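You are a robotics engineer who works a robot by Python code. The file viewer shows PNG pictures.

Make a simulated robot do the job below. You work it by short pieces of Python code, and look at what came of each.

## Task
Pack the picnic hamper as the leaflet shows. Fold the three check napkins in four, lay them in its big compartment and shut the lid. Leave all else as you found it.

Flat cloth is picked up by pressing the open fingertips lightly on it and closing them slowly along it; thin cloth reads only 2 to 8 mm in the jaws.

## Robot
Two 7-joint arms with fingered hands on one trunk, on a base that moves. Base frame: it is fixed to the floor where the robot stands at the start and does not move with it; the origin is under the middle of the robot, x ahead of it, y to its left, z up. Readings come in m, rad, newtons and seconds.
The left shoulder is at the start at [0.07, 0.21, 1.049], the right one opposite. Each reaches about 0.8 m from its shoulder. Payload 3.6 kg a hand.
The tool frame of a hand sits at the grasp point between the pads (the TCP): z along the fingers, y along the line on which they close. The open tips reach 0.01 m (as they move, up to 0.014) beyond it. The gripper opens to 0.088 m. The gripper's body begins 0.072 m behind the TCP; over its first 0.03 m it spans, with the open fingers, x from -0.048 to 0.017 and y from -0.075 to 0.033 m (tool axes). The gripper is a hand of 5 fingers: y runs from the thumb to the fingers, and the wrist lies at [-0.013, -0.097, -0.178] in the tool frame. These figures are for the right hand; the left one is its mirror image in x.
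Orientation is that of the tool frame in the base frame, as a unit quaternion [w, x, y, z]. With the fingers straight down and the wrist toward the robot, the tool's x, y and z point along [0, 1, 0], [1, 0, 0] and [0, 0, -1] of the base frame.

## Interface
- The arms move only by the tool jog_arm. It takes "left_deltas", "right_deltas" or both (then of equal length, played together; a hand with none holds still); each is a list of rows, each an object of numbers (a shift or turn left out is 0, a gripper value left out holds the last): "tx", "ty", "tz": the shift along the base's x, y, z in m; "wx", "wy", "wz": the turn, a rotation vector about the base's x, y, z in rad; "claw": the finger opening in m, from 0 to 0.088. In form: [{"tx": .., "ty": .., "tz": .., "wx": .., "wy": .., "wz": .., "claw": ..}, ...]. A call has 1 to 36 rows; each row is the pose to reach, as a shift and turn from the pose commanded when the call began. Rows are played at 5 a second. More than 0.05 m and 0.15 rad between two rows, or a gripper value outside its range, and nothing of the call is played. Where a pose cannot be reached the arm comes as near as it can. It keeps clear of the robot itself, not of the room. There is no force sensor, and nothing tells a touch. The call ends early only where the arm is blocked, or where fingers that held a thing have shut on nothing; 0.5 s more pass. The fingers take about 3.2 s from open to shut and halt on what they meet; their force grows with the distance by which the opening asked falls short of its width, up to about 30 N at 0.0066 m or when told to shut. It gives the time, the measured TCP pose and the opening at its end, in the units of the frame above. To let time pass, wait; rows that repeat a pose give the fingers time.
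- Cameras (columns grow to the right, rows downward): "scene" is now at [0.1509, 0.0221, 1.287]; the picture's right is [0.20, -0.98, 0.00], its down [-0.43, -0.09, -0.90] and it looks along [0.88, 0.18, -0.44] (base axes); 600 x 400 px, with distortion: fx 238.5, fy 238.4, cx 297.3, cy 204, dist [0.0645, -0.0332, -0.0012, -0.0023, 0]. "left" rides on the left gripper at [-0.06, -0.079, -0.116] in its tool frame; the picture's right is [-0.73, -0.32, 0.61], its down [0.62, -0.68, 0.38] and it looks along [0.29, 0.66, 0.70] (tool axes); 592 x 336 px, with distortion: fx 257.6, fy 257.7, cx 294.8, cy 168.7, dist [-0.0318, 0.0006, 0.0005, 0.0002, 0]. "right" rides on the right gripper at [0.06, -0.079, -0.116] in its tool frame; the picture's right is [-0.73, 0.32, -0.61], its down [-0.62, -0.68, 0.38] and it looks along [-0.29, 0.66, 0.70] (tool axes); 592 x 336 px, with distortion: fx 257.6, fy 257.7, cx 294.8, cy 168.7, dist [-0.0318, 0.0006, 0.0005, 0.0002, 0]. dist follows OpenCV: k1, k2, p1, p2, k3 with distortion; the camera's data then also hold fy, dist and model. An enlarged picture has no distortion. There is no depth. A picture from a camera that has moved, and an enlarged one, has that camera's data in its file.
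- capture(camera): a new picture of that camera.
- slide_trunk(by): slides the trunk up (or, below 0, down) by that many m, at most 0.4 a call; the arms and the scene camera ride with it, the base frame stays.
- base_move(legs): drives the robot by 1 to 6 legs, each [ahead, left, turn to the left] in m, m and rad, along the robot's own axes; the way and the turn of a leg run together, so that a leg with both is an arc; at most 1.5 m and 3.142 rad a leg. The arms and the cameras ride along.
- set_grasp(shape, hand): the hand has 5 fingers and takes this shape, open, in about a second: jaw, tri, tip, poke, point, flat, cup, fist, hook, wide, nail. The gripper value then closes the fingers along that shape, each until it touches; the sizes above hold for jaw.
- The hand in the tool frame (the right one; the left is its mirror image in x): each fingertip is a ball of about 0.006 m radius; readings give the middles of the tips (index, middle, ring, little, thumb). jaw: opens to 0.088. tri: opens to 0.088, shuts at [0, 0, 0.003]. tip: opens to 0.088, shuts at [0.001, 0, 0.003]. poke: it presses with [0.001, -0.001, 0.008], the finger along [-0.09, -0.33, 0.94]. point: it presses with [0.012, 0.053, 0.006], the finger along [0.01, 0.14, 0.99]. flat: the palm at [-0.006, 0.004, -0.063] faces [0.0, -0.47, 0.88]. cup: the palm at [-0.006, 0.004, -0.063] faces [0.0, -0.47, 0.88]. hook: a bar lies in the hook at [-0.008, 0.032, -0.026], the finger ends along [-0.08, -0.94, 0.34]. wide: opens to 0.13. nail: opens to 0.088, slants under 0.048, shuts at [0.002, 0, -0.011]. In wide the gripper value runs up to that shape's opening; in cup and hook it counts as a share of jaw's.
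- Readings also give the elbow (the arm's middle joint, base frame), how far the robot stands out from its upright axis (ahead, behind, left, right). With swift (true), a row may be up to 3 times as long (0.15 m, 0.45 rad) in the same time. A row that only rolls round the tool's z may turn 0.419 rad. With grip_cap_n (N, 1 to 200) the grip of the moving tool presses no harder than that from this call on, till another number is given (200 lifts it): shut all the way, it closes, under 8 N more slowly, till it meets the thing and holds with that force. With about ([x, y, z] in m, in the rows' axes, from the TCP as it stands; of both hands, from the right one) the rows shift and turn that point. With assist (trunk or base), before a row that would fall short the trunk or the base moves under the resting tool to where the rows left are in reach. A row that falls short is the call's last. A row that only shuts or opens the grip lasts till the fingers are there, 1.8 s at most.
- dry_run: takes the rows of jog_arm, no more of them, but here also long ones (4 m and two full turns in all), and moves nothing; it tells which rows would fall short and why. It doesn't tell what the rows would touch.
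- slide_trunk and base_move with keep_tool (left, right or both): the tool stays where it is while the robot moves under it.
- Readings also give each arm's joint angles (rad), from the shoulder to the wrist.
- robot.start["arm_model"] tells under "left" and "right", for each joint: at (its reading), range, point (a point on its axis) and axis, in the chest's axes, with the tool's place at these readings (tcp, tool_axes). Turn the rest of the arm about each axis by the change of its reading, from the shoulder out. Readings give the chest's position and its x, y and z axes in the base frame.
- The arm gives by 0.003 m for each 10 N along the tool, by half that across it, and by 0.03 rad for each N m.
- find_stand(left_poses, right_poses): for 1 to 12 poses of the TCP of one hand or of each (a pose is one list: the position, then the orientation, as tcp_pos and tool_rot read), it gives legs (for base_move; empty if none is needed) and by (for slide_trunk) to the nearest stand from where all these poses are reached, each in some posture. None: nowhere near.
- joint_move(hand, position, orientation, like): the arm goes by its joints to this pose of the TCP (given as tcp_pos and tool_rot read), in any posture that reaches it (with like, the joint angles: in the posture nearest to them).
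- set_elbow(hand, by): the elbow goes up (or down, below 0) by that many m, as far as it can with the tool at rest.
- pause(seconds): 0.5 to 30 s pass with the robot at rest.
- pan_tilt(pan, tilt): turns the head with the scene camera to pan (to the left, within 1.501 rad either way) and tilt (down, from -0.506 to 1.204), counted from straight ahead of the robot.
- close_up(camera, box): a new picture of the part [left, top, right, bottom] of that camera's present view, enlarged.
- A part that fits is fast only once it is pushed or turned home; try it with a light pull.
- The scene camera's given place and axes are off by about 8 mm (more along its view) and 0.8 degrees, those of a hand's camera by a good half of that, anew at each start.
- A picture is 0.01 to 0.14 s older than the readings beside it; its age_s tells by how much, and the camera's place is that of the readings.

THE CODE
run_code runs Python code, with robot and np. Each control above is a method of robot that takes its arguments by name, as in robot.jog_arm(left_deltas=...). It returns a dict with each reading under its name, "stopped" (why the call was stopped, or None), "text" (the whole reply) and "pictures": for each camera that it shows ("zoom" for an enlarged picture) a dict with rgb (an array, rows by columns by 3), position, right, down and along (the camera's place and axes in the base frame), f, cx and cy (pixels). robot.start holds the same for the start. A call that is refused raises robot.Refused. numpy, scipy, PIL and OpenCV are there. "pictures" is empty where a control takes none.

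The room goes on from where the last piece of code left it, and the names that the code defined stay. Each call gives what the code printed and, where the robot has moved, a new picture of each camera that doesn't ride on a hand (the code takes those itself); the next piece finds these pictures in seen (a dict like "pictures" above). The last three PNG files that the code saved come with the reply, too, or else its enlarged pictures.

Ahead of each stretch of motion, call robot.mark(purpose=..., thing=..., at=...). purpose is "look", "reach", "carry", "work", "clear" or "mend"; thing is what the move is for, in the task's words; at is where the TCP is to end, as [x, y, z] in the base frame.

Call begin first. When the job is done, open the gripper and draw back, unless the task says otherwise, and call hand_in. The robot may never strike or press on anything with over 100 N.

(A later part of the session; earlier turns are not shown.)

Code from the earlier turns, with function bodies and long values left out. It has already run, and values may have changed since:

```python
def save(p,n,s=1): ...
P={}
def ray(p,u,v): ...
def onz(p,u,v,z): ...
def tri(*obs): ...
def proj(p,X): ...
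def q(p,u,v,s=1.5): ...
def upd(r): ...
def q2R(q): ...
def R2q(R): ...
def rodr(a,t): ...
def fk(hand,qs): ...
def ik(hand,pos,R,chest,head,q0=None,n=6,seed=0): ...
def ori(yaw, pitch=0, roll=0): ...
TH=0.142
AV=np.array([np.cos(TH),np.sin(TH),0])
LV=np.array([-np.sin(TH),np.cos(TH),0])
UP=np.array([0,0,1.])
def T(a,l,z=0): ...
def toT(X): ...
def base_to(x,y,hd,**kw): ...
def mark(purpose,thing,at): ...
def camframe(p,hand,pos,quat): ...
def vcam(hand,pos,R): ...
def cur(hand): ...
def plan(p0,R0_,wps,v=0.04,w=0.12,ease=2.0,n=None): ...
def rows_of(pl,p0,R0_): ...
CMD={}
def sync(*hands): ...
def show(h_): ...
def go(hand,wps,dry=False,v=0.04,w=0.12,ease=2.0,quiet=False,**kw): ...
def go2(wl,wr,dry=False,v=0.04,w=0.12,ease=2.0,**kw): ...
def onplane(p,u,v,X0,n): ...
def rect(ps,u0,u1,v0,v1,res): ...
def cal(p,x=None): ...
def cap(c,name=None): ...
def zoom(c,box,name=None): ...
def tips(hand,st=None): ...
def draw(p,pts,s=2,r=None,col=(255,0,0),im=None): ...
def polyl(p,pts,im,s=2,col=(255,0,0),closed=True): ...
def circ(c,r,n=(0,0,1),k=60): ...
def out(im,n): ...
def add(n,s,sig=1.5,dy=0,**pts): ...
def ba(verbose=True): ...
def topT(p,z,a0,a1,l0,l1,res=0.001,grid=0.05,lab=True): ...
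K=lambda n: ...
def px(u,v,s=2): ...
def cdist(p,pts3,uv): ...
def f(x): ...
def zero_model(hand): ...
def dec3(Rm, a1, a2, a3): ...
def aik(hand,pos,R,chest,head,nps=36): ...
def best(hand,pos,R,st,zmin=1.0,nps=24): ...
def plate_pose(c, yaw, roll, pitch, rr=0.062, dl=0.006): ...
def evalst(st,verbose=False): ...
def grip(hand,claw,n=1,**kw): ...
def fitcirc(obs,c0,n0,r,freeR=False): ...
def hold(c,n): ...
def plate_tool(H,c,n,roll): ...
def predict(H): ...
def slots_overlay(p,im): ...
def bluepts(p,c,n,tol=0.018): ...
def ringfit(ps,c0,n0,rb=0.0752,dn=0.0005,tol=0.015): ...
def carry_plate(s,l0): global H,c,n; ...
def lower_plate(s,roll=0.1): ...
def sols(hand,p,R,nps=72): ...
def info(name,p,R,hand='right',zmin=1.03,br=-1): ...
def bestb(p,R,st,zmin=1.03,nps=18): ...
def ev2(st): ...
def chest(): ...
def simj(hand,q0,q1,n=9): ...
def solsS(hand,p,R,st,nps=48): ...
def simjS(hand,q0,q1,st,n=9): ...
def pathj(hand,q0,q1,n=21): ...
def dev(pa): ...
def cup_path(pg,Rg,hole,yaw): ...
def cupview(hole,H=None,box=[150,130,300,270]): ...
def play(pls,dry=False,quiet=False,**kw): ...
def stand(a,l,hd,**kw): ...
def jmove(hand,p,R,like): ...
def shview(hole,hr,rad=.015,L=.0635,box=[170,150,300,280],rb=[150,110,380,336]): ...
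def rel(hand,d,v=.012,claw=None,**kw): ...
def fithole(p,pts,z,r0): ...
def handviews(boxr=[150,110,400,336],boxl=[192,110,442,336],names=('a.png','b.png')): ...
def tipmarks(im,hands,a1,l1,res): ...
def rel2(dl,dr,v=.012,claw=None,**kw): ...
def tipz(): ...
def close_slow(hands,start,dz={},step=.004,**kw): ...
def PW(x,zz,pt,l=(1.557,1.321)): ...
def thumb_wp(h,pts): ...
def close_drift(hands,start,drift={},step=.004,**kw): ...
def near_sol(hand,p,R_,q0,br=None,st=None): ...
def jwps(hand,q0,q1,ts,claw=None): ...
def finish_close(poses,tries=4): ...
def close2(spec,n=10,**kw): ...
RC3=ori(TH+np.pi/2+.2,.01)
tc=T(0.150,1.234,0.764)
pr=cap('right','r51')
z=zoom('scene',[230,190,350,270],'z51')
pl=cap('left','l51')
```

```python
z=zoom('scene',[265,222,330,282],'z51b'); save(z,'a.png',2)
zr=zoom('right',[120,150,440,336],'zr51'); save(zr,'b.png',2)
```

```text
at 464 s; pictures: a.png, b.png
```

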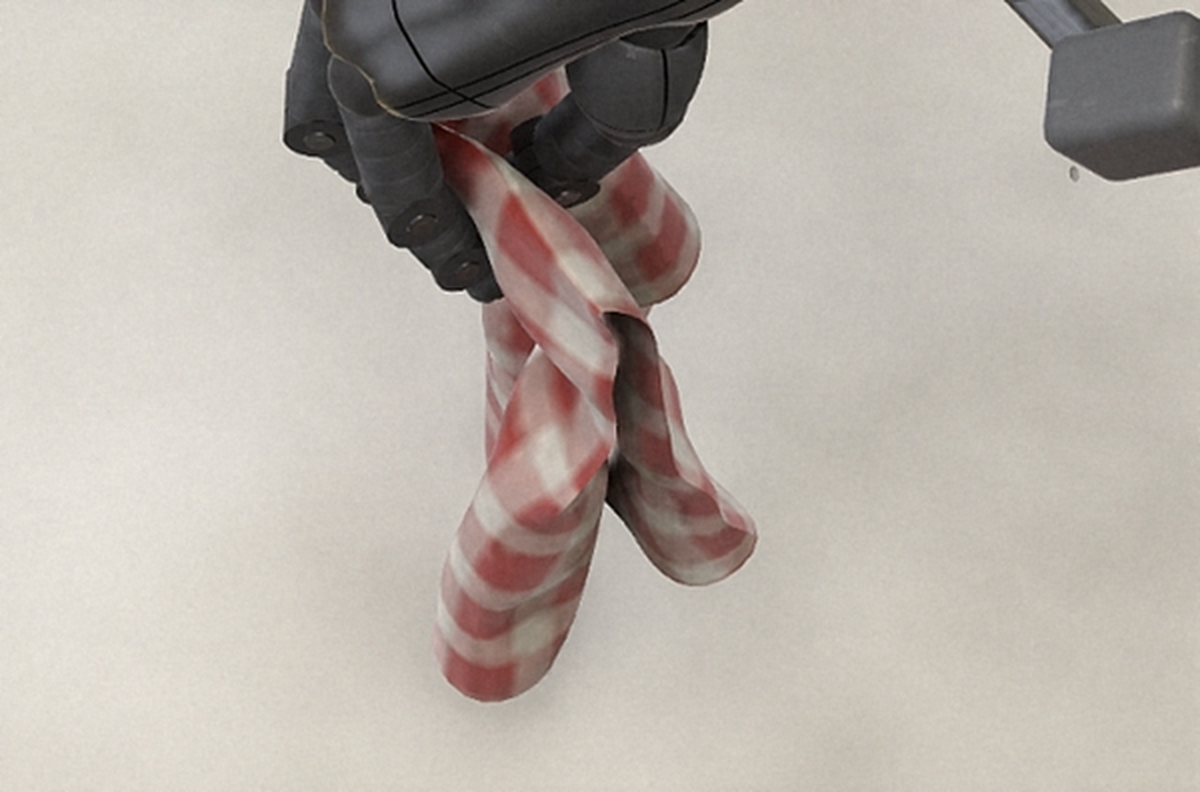

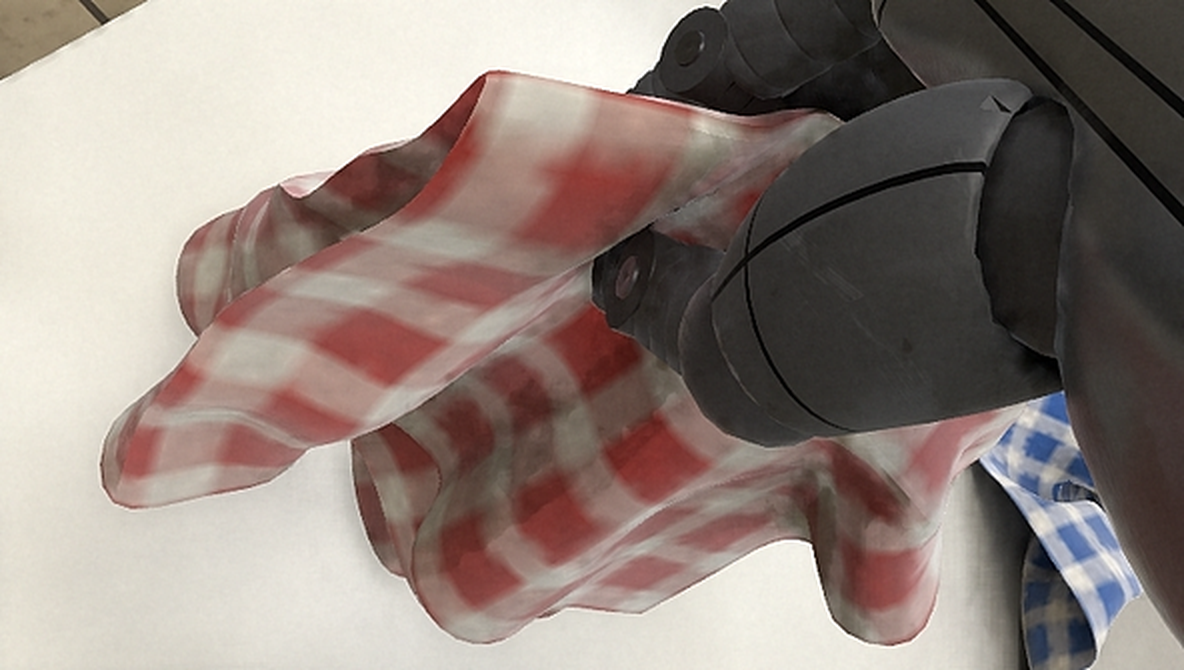

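```python
RD=ori(TH+np.pi/2-.12,-.05)
w=[(T(0.185,1.17,0.89),RD),(T(0.185,1.165,0.866),RD),(T(0.185,1.21,0.842),RD),(T(0.185,1.29,0.795),RD),(T(0.185,1.345,0.772),RD)]
r=go('right',w,dry=True,v=.018)
if 'every row is in reach' in r['text']:
    mark('mend','red check napkin (lay the quarter flat)',w[-1][0])
    r=go('right',w,v=.018)
    pr=cap('right','r52'); save(pr,'a.png',2)
    z=zoom('scene',[195,200,345,300],'z52'); save(z,'b.png',2)
```

```text
dry 19 rows: every row is in reach
right fingertips at the last pose, as now bent (base frame): [[0.663, 1.212, 0.768], [0.682, 1.219, 0.768], [0.695, 1.211, 0.771], [0.708, 1.214, 0.781], [0.675, 1.21, 0.772]]
right T [0.1849 1.3459 0.7708] err mm [-0.2  0.9 -1.2] rot 0.005 gap 0.0014 q [1.147, -0.216, -2.066, 0.81, -1.218, 0.461, 2.506] elbow [0.05 1.04 1.11]
at 469 s; pictures: scene, a.png, b.png
```

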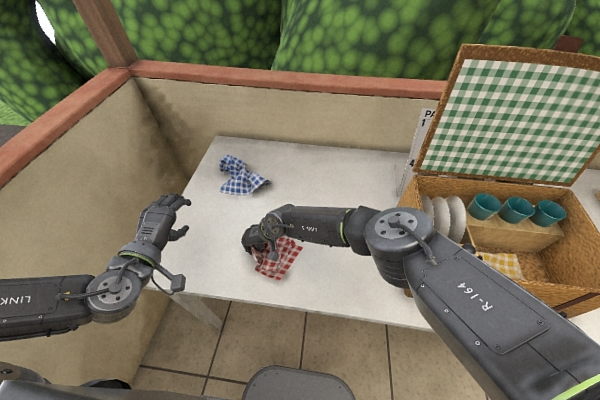

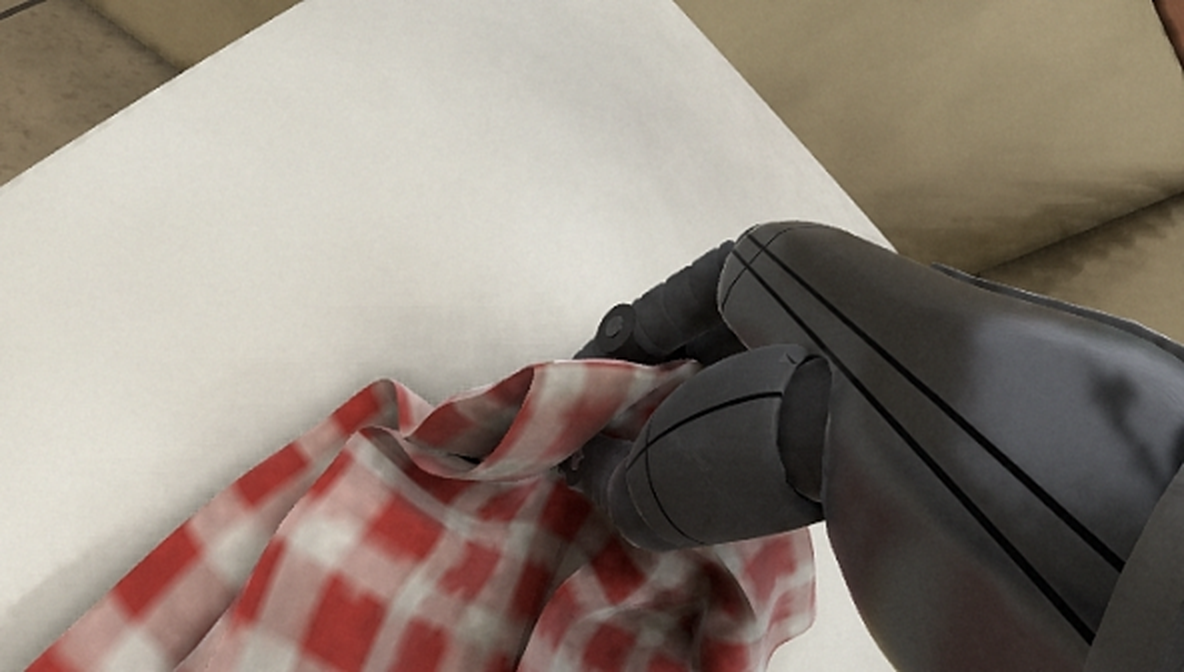

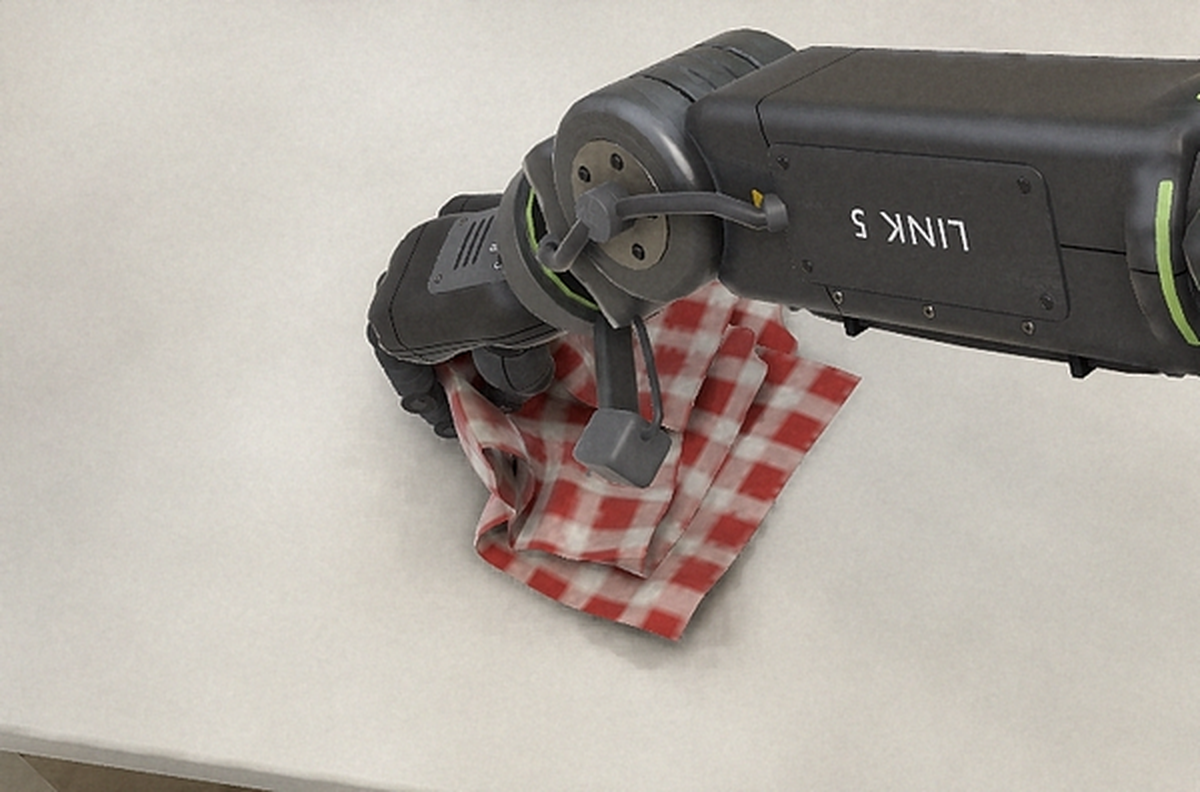

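```python
p0=CMD['right'][0]; RD2=ori(TH+np.pi/2-.12,.15)
rows=[(p0+.028*k/10*LV+.002*k/10*UP,ori(TH+np.pi/2-.12,-.05+.012*k),.06) for k in range(1,11)]
rows+=[(p0+(.028+e)*LV+d*UP,RD2,.06) for e,d in((.008,.012),(.016,.024),(.02,.04),(.016,.06))]
r=play({'right':rows},dry=True)
if 'every row is in reach' in r['text']:
    mark('clear','red check napkin',rows[-1][0]); r=play({'right':rows})
    pr=cap('right','r53'); save(pr,'a.png',2)
    z=zoom('scene',[195,200,345,300],'z53'); save(z,'b.png',2)
```

```text
dry 14 rows: every row is in reach
right fingertips at the last pose, as now bent (base frame): [[0.656, 1.256, 0.829], [0.675, 1.263, 0.829], [0.689, 1.255, 0.832], [0.702, 1.255, 0.842], [0.669, 1.253, 0.832]]
right T [0.185  1.3899 0.831 ] err mm [-0.2  0.9 -1. ] rot 0.005 gap 0.0578 q [1.037, -0.127, -1.651, 0.969, -1.609, 0.532, 2.583] elbow [0.05 1.02 1.09]
at 472 s; pictures: scene, a.png, b.png
```

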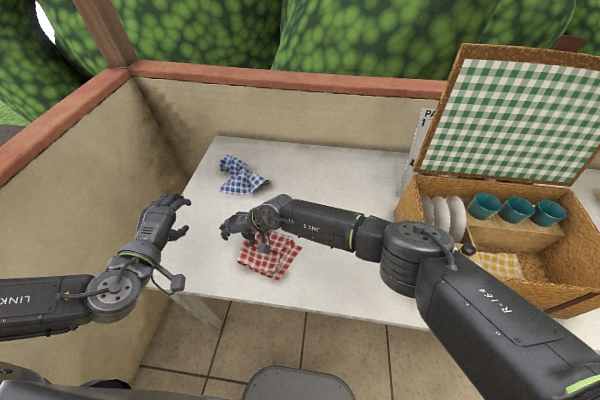

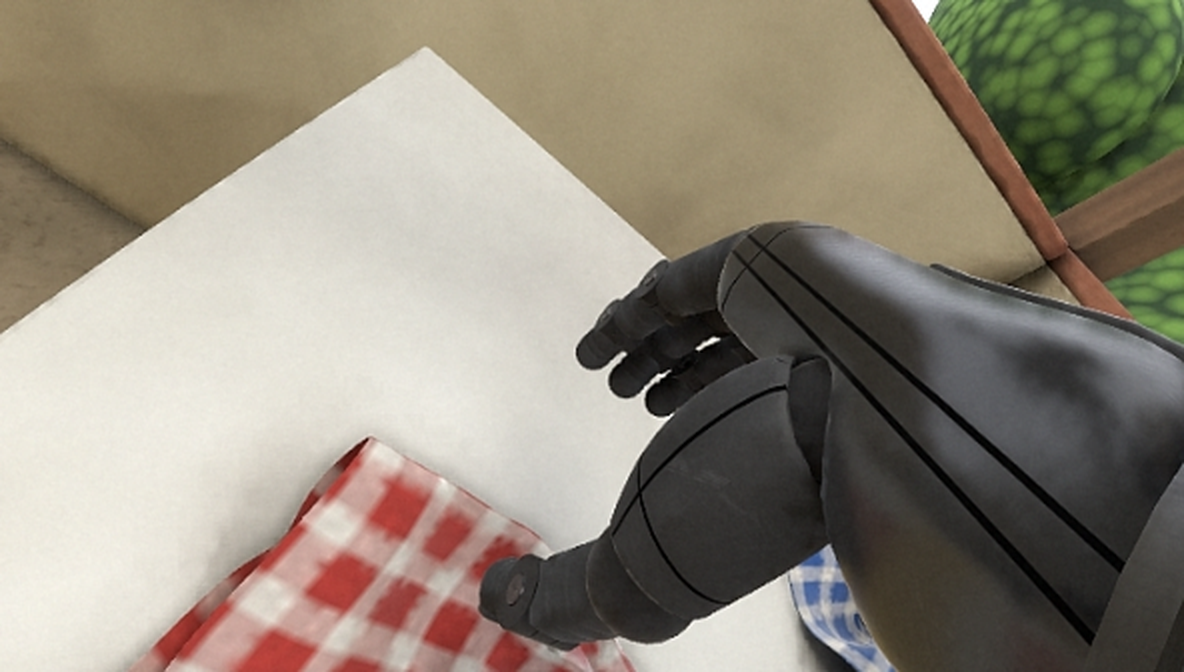

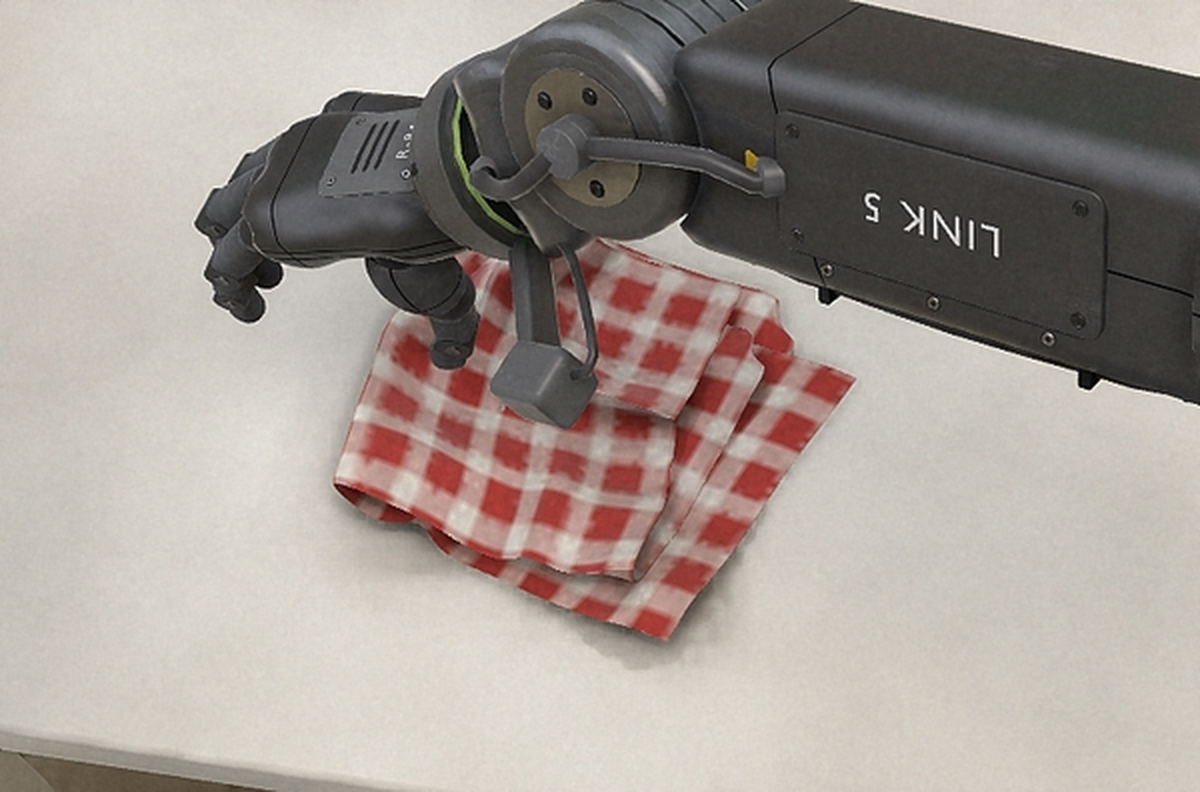

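```python
show('right'); show('left')
```

```text
right T [0.185  1.3899 0.831 ] err mm [-0.2  0.9 -1. ] rot 0.005 gap 0.0578 q [1.037, -0.127, -1.651, 0.969, -1.609, 0.532, 2.583] elbow [0.05 1.02 1.09]
left T [0.1496 1.4708 0.9885] err mm [-0.6  0.8 -1.5] rot 0.006 gap 0.0439 q [0.412, 1.538, -1.33, 2.393, -0.93, -1.105, 2.124] elbow [-0.17  1.69  1.21]
at 472 s; pictures: none, as the robot has not moved
```

```python
p=cap('scene','S'); save(p,'a.png',2)
pr=cap('right','Rr')
im=topT(pr,0.756,0.04,0.36,1.12,1.48,res=0.0005,grid=0.05); out(im,'b.png')
uv=proj(p,np.array([T(0.04,1.50,.755),T(0.04,1.12,.755),T(.34,1.5,.755),T(.34,1.12,.755)])); print(uv)
z=zoom('scene',[uv[:,0].min(),uv[:,1].min(),uv[:,0].max(),uv[:,1].max()],'Z')
im=topT(z,0.756,0.04,0.36,1.12,1.48,res=0.0005,grid=0.05); out(im,'c.png')
```

```text
[[190.1149 297.3812]
 [329.284  313.231 ]
 [223.9958 209.8717]
 [331.82   219.7624]]
at 472 s; pictures: a.png, b.png, c.png
```

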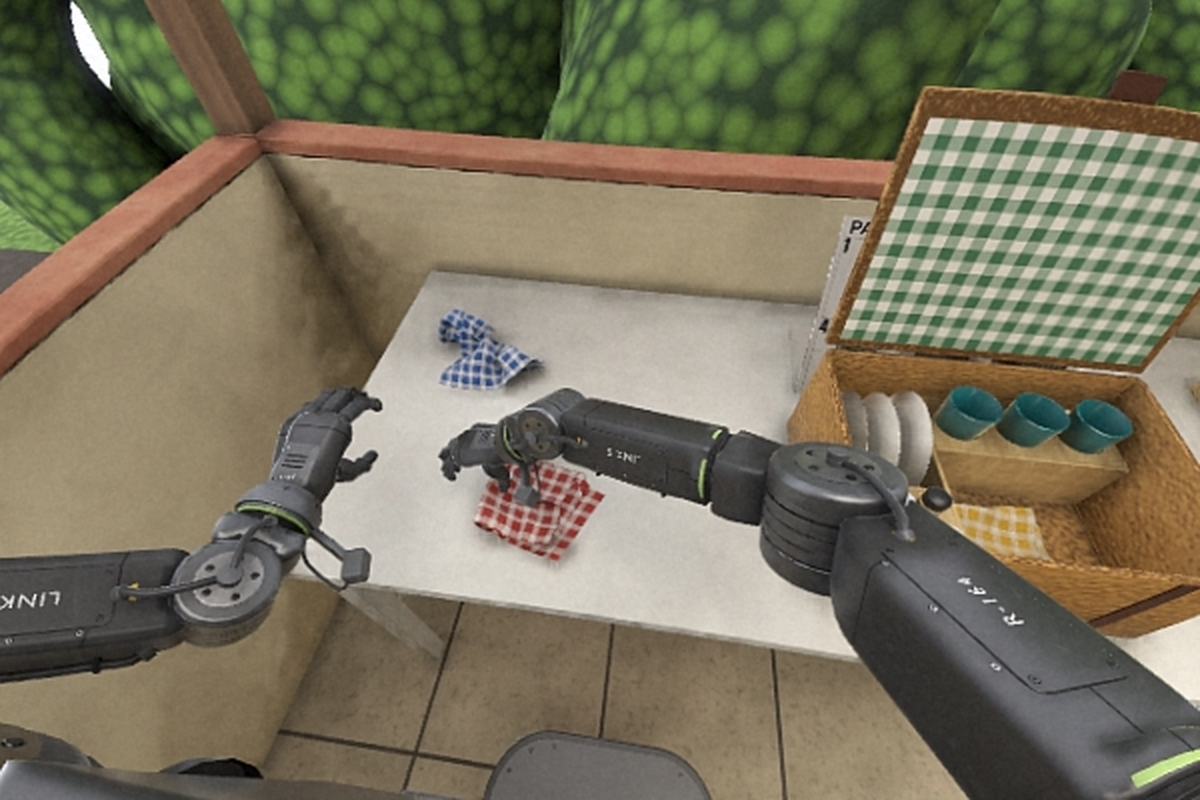

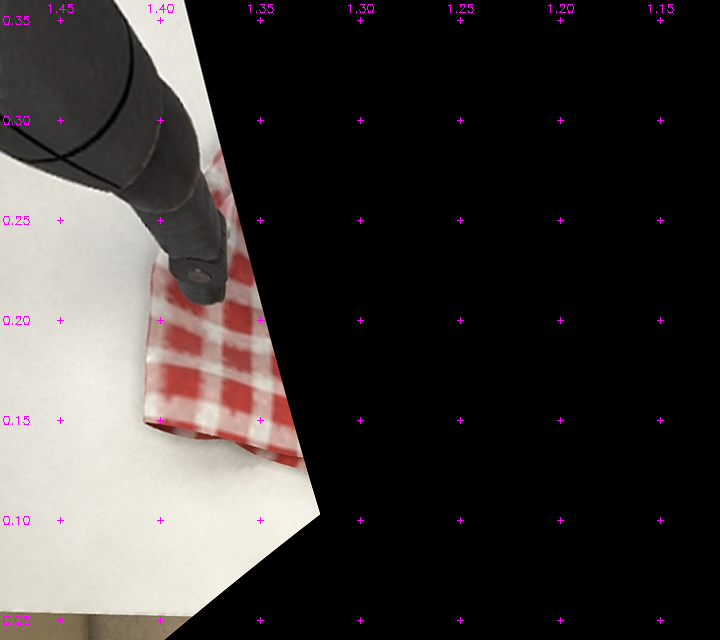

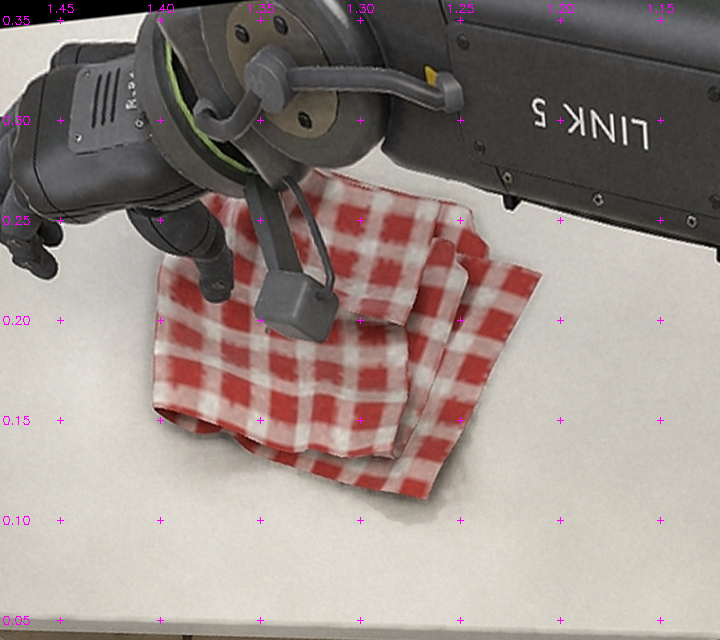

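```python
z=zoom('scene',[225,218,315,288],'Z'); save(z,'a.png',1)
pl=cap('left','Ll'); save(pl,'b.png',2)
save(pr,'c.png',2)
```

```text
at 472 s; pictures: a.png, b.png, c.png
```

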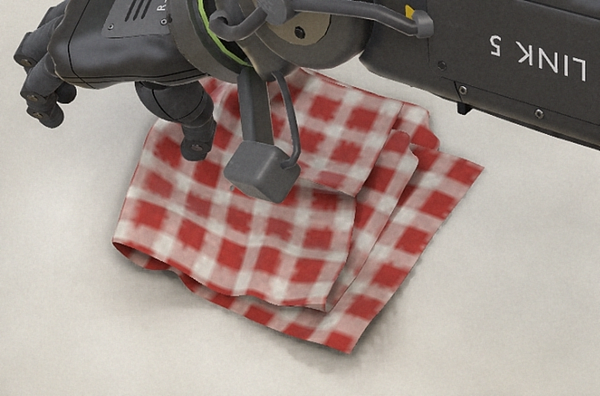

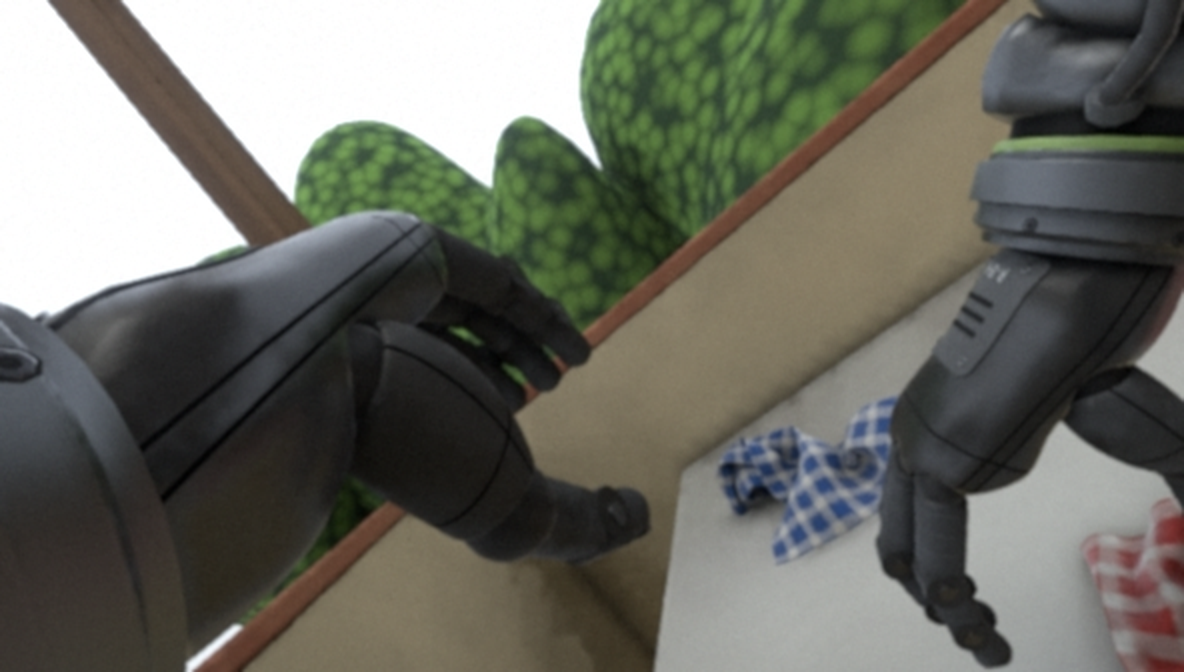

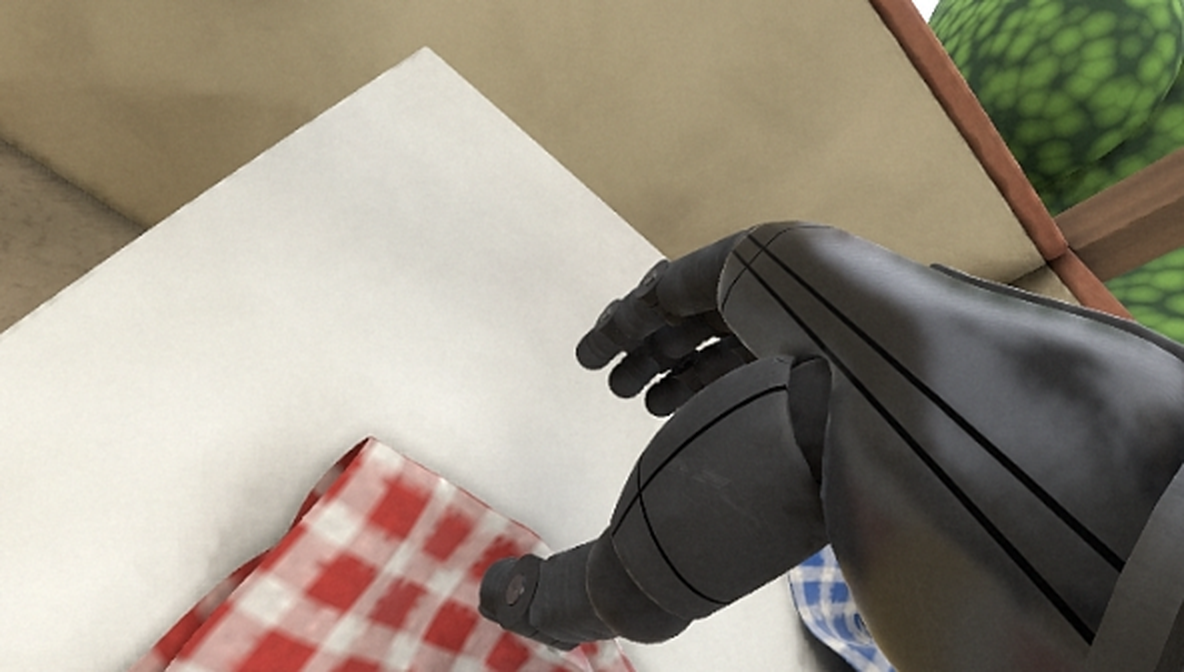

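```python
z=zoom('scene',[232,218,322,288],'Z')
import cv2
im=cv2.resize(z['rgb'],None,fx=2.2,fy=2.2,interpolation=cv2.INTER_CUBIC); out(im,'a.png')
print(z['rgb'].shape, toT(z['position']))
print(list(P.keys())[-30:])
```

```text
(396, 600, 3) [-0.1333  1.1846  1.4357]
['z44', 'z45', 'r45', 'z45b', 'z45c', 'l45', 'zl45', 'zr46', 'z46', 'r47', 'z47', 'r48', 'z48', 'r49', 'z49', 'r50', 'z50', 'r51', 'z51', 'l51', 'z51b', 'zr51', 'r52', 'z52', 'r53', 'z53', 'S', 'Rr', 'Z', 'Ll']
at 472 s; pictures: a.png
```

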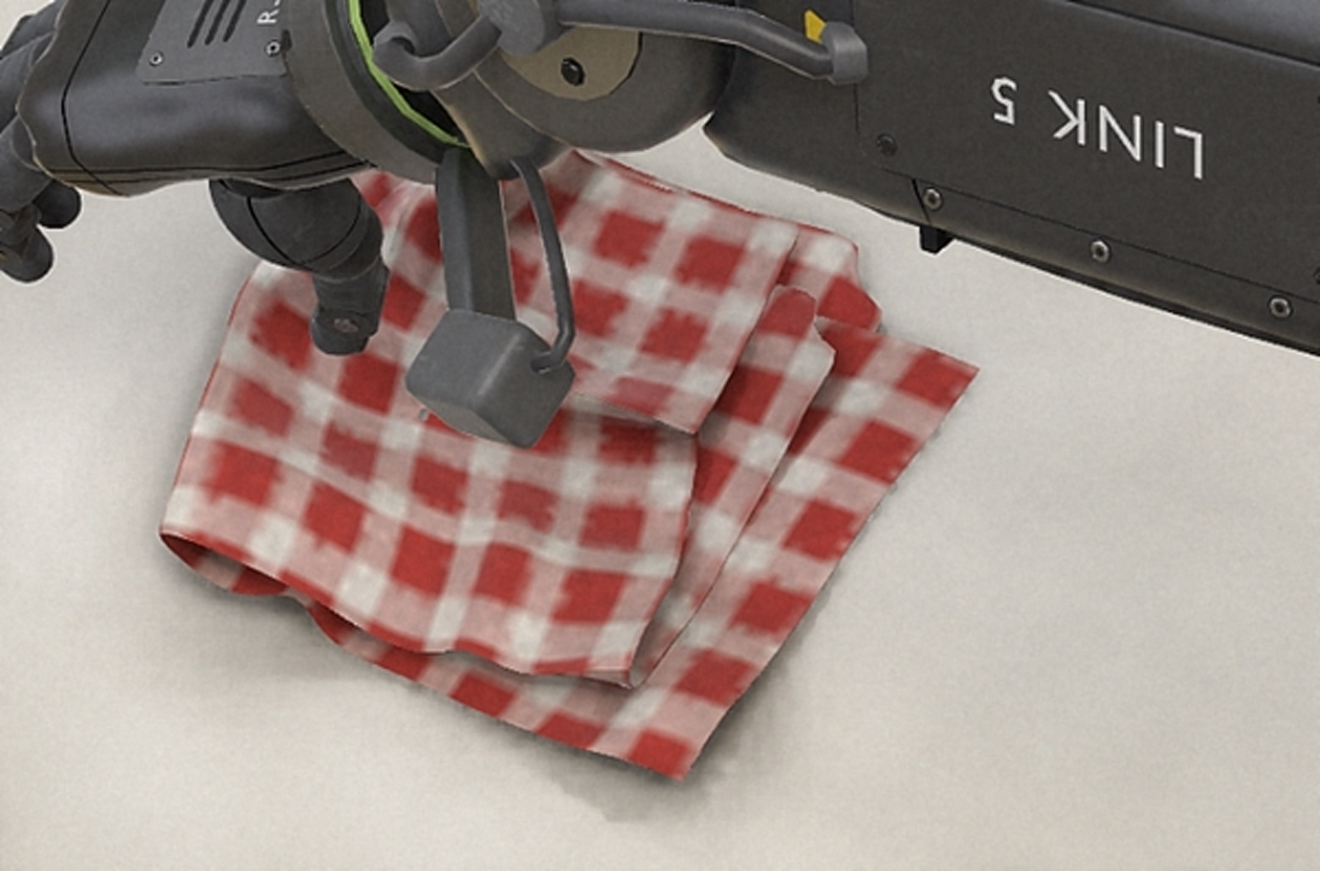

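```python
YW=TH+np.pi/2-.30
Rg=ori(YW,-.04)
yv=Rg.apply([0,1,0]); print(yv@AV,yv@LV)
pg=T(.207,1.383,.7605)
r=go('right',[(T(.2,1.386,.805),ori(YW+.04,.02),.046),(pg+0.02*UP,Rg,.046),(pg,Rg,.046,.012)],dry=True)
print(r['text'][:600])
for k,t in enumerate([[0.005,0.0285,0.004],[0,-0.0285,0.003]]): print(toT(pg+Rg.apply(t)))
print([np.round(toT(t),4) for t in tips('right')])
Rc=cur('right')[1]; print([np.round(Rc.inv().apply(t-cur('right')[0]),4) for t in tips('right')])
Rc=cur('left')[1]; print([np.round(Rc.inv().apply(t-cur('left')[0]),4) for t in tips('left')])
```

```text
0.2952838220164849 0.9545723218314296
dry 6 rows: right hand would fall short: row 4, 5, 6 (row 4: the arm would meet the robot's body; short by 0.013 m and 0.017 rad; the last pose is in reach with the trunk moved by -0.15 m; with assist the robot looks for a place from which the rows are in reach)
right fingertips at the last pose, as now bent (base frame): [[0.689, 1.286, 0.756], [0.704, 1.283, 0.756], [0.717, 1.282, 0.759], [0.729, 1.282, 0.77], [0.682, 1.213, 0.759]]
right hand would fall short: row 4, 5, 6 (row 4: the arm would meet the robot's body; short by 0.013 m and 0.017 rad; the last pose is in reach with the trunk moved by -0.15 m; with assist the robot looks for a place from which the rows are in reach)
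right fingertips at the last pose, as now bent (base frame): [[0.689, 1.286, 0.756], [0.704, 1.283, 0.756], [0.717, 1.282, 0.759], [0.729, 1.282, 0.77], [0.682, 1.213, 0.759]]
[0.2106 1.4115 0.7554]
[0.1985 1.3557 0.7586]
[array([0.1843, 1.4264, 0.8331]), array([0.2001, 1.4243, 0.8333]), array([0.212 , 1.4232, 0.8364]), array([0.2246, 1.4213, 0.8473]), array([0.1804, 1.3537, 0.8232])]
[array([0.0051, 0.036 , 0.0035]), array([-0.0108,  0.0359,  0.0032]), array([-0.0228,  0.0367,  0.0002]), array([-0.0355,  0.0381, -0.0107]), array([ 0.0001, -0.0373,  0.0021])]
[array([-0.0054,  0.0277,  0.003 ]), array([0.0093, 0.0279, 0.003 ]), array([0.0227, 0.0278, 0.0008]), array([ 0.0357,  0.0307, -0.01  ]), array([ 0.    , -0.029 ,  0.0018])]
at 472 s; pictures: scene
```

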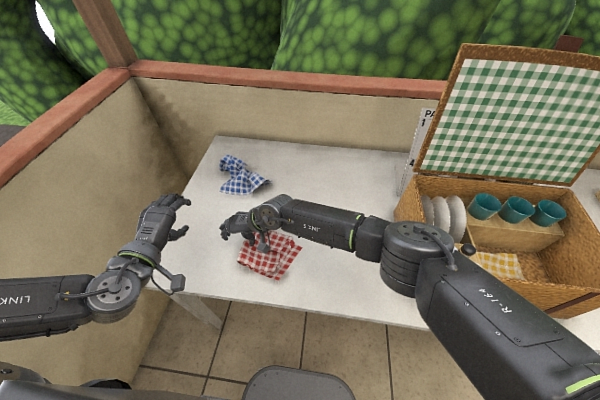

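```python
mark('reach','red check napkin',pg)
r=stand(-0.275,1.25,-0.02,keep_tool='right'); print(r['stopped']); show('right')
r=go('right',[(T(.2,1.386,.805),ori(YW+.04,.02),.046),(pg+0.02*UP,Rg,.046)],dry=True); print(r['text'][:200])
p=cap('scene','S'); 
uv=proj(p,np.array([T(0.06,1.48,.755),T(0.06,1.16,.755),T(.32,1.48,.755),T(.32,1.16,.755)]))
z=zoom('scene',[uv[:,0].min(),uv[:,1].min(),uv[:,0].max(),uv[:,1].max()],'Z')
out(cv2.resize(z['rgb'],None,fx=2,fy=2,interpolation=cv2.INTER_CUBIC),'a.png')
```

```text
base None [0.2341, 1.0485, 0.121] [-0.2708  1.2494]
None
right T [0.1847 1.389  0.8312] err mm [0. 0. 0.] rot 0.0 gap 0.0578 q [1.058, 0.138, -1.674, 1.272, -1.667, 0.513, 2.658] elbow [0.06 1.02 1.09]
dry 5 rows: every row is in reach
right fingertips at the last pose, as now bent (base frame): [[0.689, 1.285, 0.776], [0.704, 1.282, 0.776], [0.717, 1.281, 0.779], [0.729, 1.281, 0.79], [0.682, 1.212, 0.78]]
every row is in reach
right fingertips at the last pose, as now bent (base frame): [[0.689, 1.285, 0.776], [0.704, 1.282, 0.776], [0.717, 1.281, 0.779], [0.729, 1.281, 0.79], [0.682, 1.212, 0.78]]
at 474 s; pictures: scene, a.png
```

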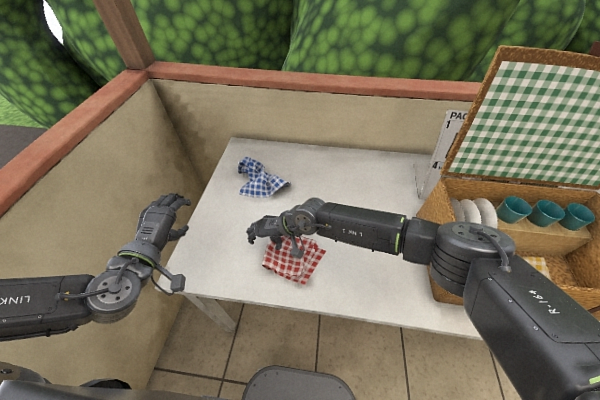

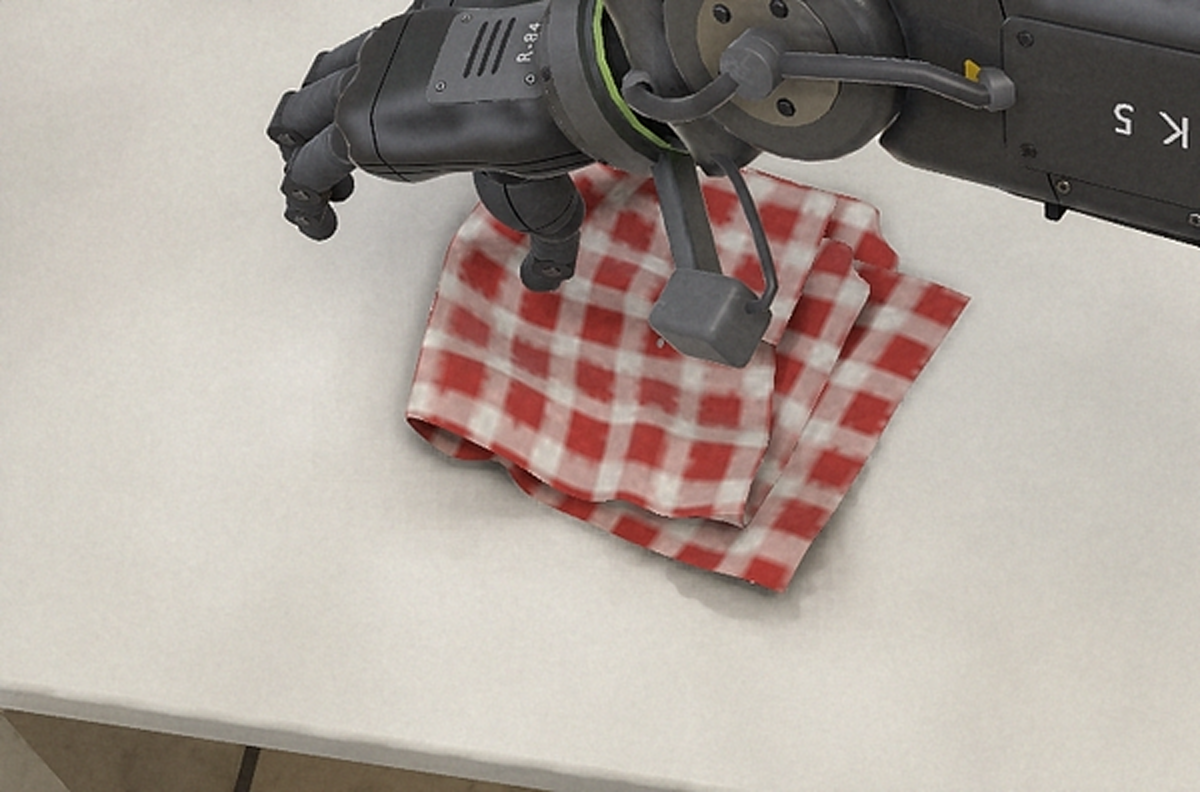

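```python
r=go('right',[(T(.2,1.386,.812),ori(YW+.04,.02),.048),(pg+0.033*UP,Rg,.048)]); show('right')
z=zoom('right',[100,90,440,336],'Zr'); out(cv2.resize(draw(z,tips('right')[[0,1,4]],r=.006),None,fx=1.6,fy=1.6),'a.png')
z2=zoom('scene',[uv[:,0].min(),uv[:,1].min(),uv[:,0].max(),uv[:,1].max()],'Z')
im=topT(z2,0.77,0.08,0.32,1.18,1.46,res=0.0004,grid=0.05); out(tipmarks(im,['right'],.32,1.46,.0004),'b.png')
im=topT(cap('right'),0.77,0.08,0.32,1.18,1.46,res=0.0004,grid=0.05); out(tipmarks(im,['right'],.32,1.46,.0004),'c.png')
```

```text
right T [0.207  1.3833 0.7939] err mm [-0.1  0.3  0.4] rot 0.004 gap 0.0473 q [1.072, 0.003, -1.745, 1.068, -1.841, 0.597, 2.962] elbow [0.06 1.06 1.09]
right T [0.207  1.3833 0.7939] err mm [-0.1  0.3  0.4] rot 0.004 gap 0.0473 q [1.072, 0.003, -1.745, 1.068, -1.841, 0.597, 2.962] elbow [0.06 1.06 1.09]
at 476 s; pictures: scene, a.png, b.png, c.png
```

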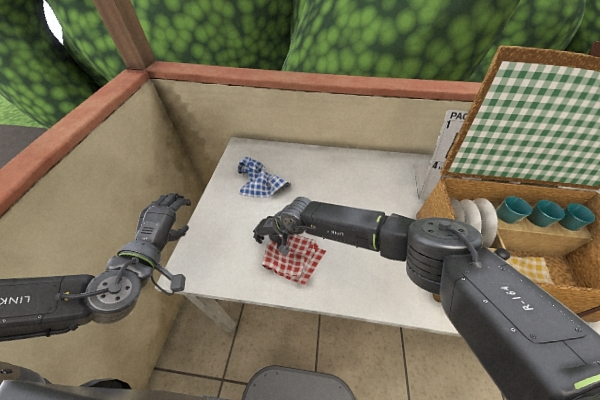

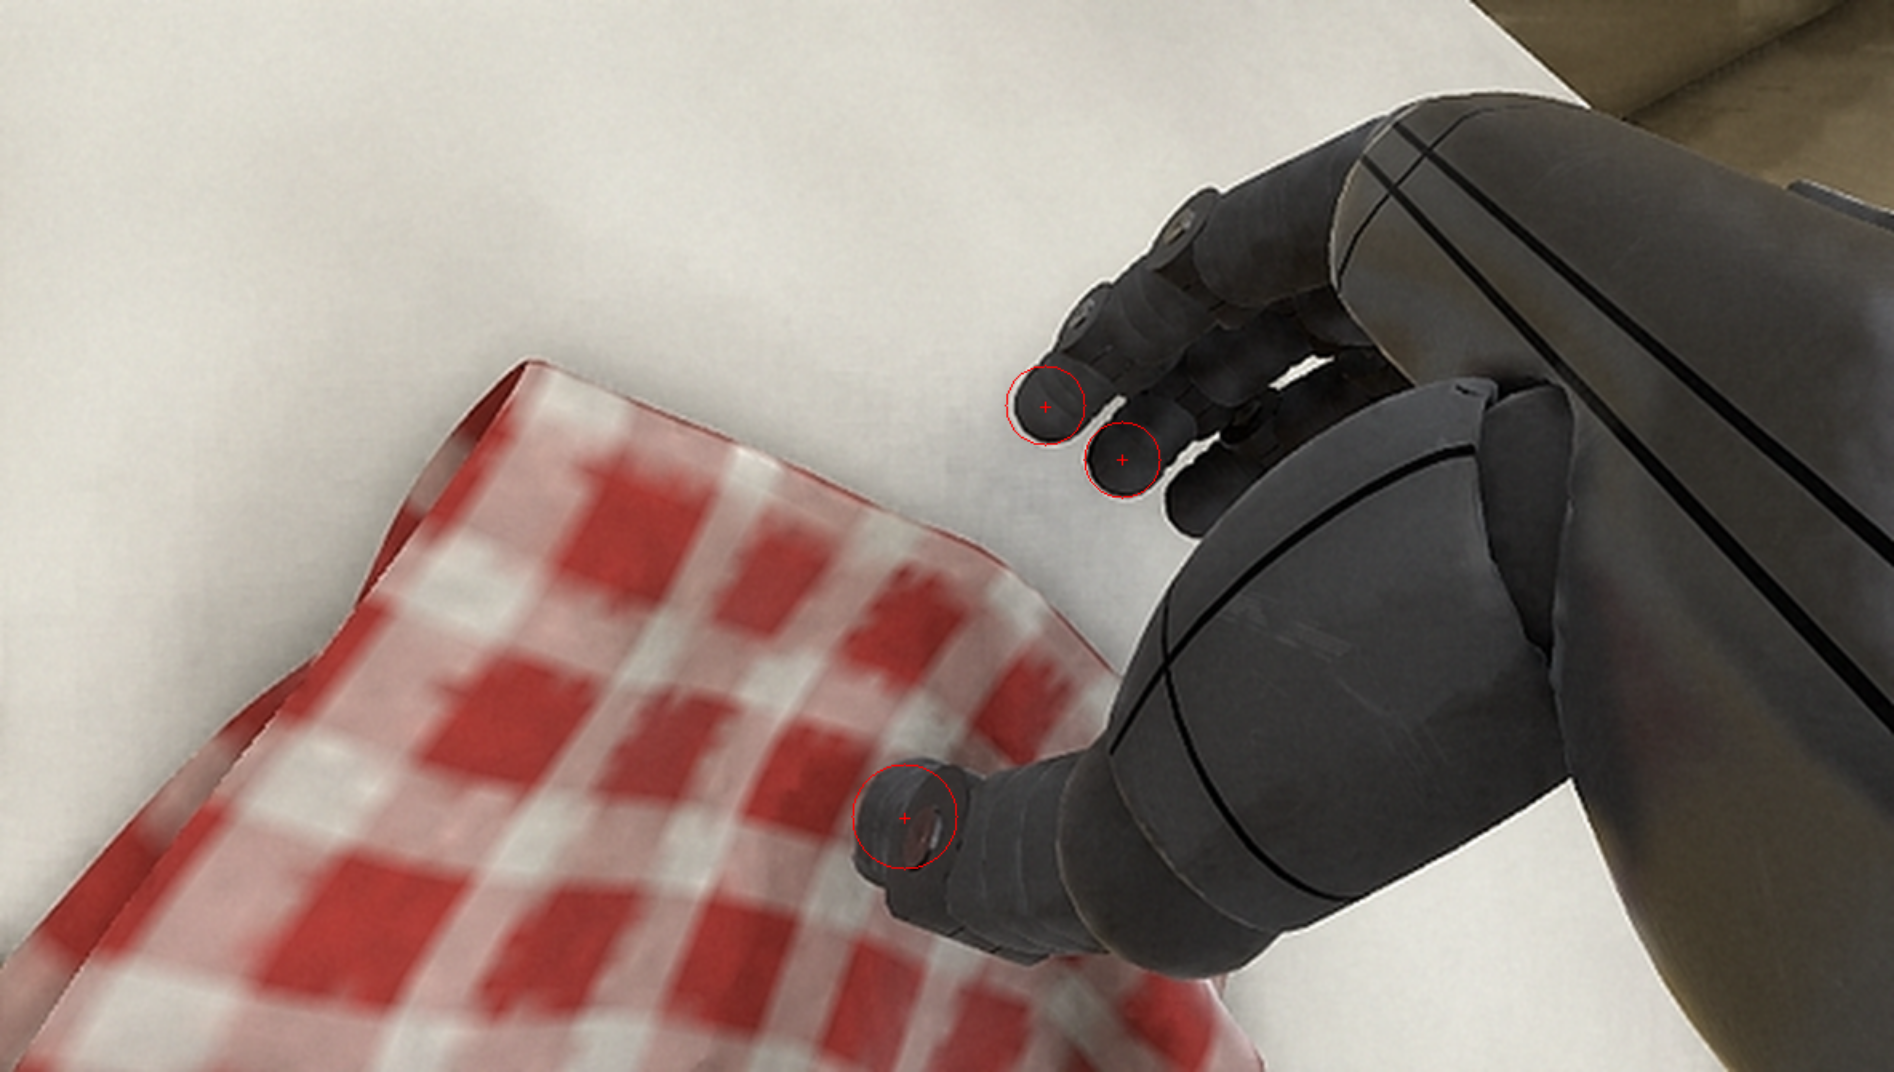

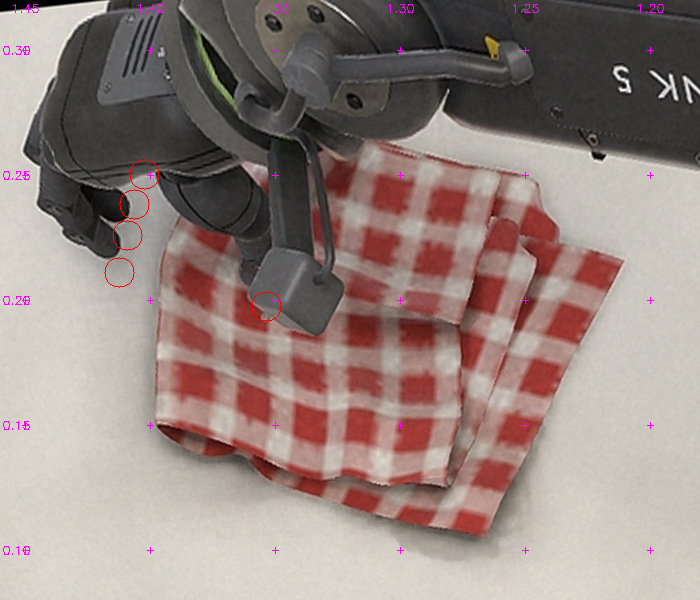

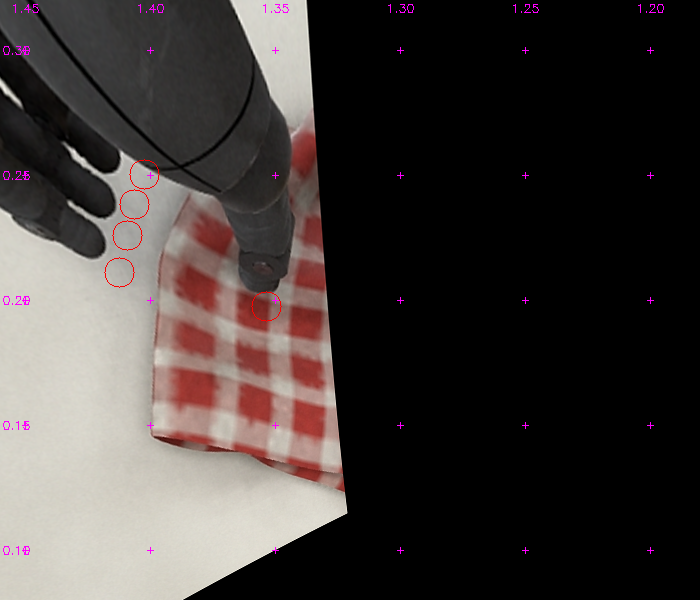

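```python
pg=T(.213,1.395,.7615); Rg=ori(YW+.04,-.04)
mark('reach','red check napkin',pg)
r=go('right',[(pg+0.014*UP,Rg,.048,.02),(pg,Rg,.048,.01)],dry=True); print(r['text'][:60])
if 'every row is in reach' in r['text']:
    r=go('right',[(pg+0.014*UP,Rg,.048,.02),(pg,Rg,.048,.01)]); print([np.round(toT(t),4).tolist() for t in tips('right')])
    z=zoom('right',[100,90,440,336],'Zr'); out(draw(z,tips('right')[[0,1,4]],r=.006),'a.png')
```

```text
dry 5 rows: every row is in reach
right fingertips at the last pose, as now bent (base frame): [[0.691, 1.29, 0.757], [0.706, 1.29, 0.757], [0.719, 1.289, 0.76], [0.731, 1.287, 0.769], [0.689, 1.23, 0.761]]
every row is in reach
right fingertips at the last pose, as 
right T [0.2131 1.3957 0.7619] err mm [-0.   0.7  0.4] rot 0.003 gap 0.0473 q [0.967, -0.115, -1.653, 0.805, -1.735, 0.6, 2.656] elbow [0.04 1.09 1.07]
[[0.2158, 1.4247, 0.7575], [0.2308, 1.4223, 0.7576], [0.2432, 1.42, 0.7604], [0.2553, 1.4163, 0.7694], [0.2048, 1.3655, 0.7612]]
at 477 s; pictures: scene, a.png
```

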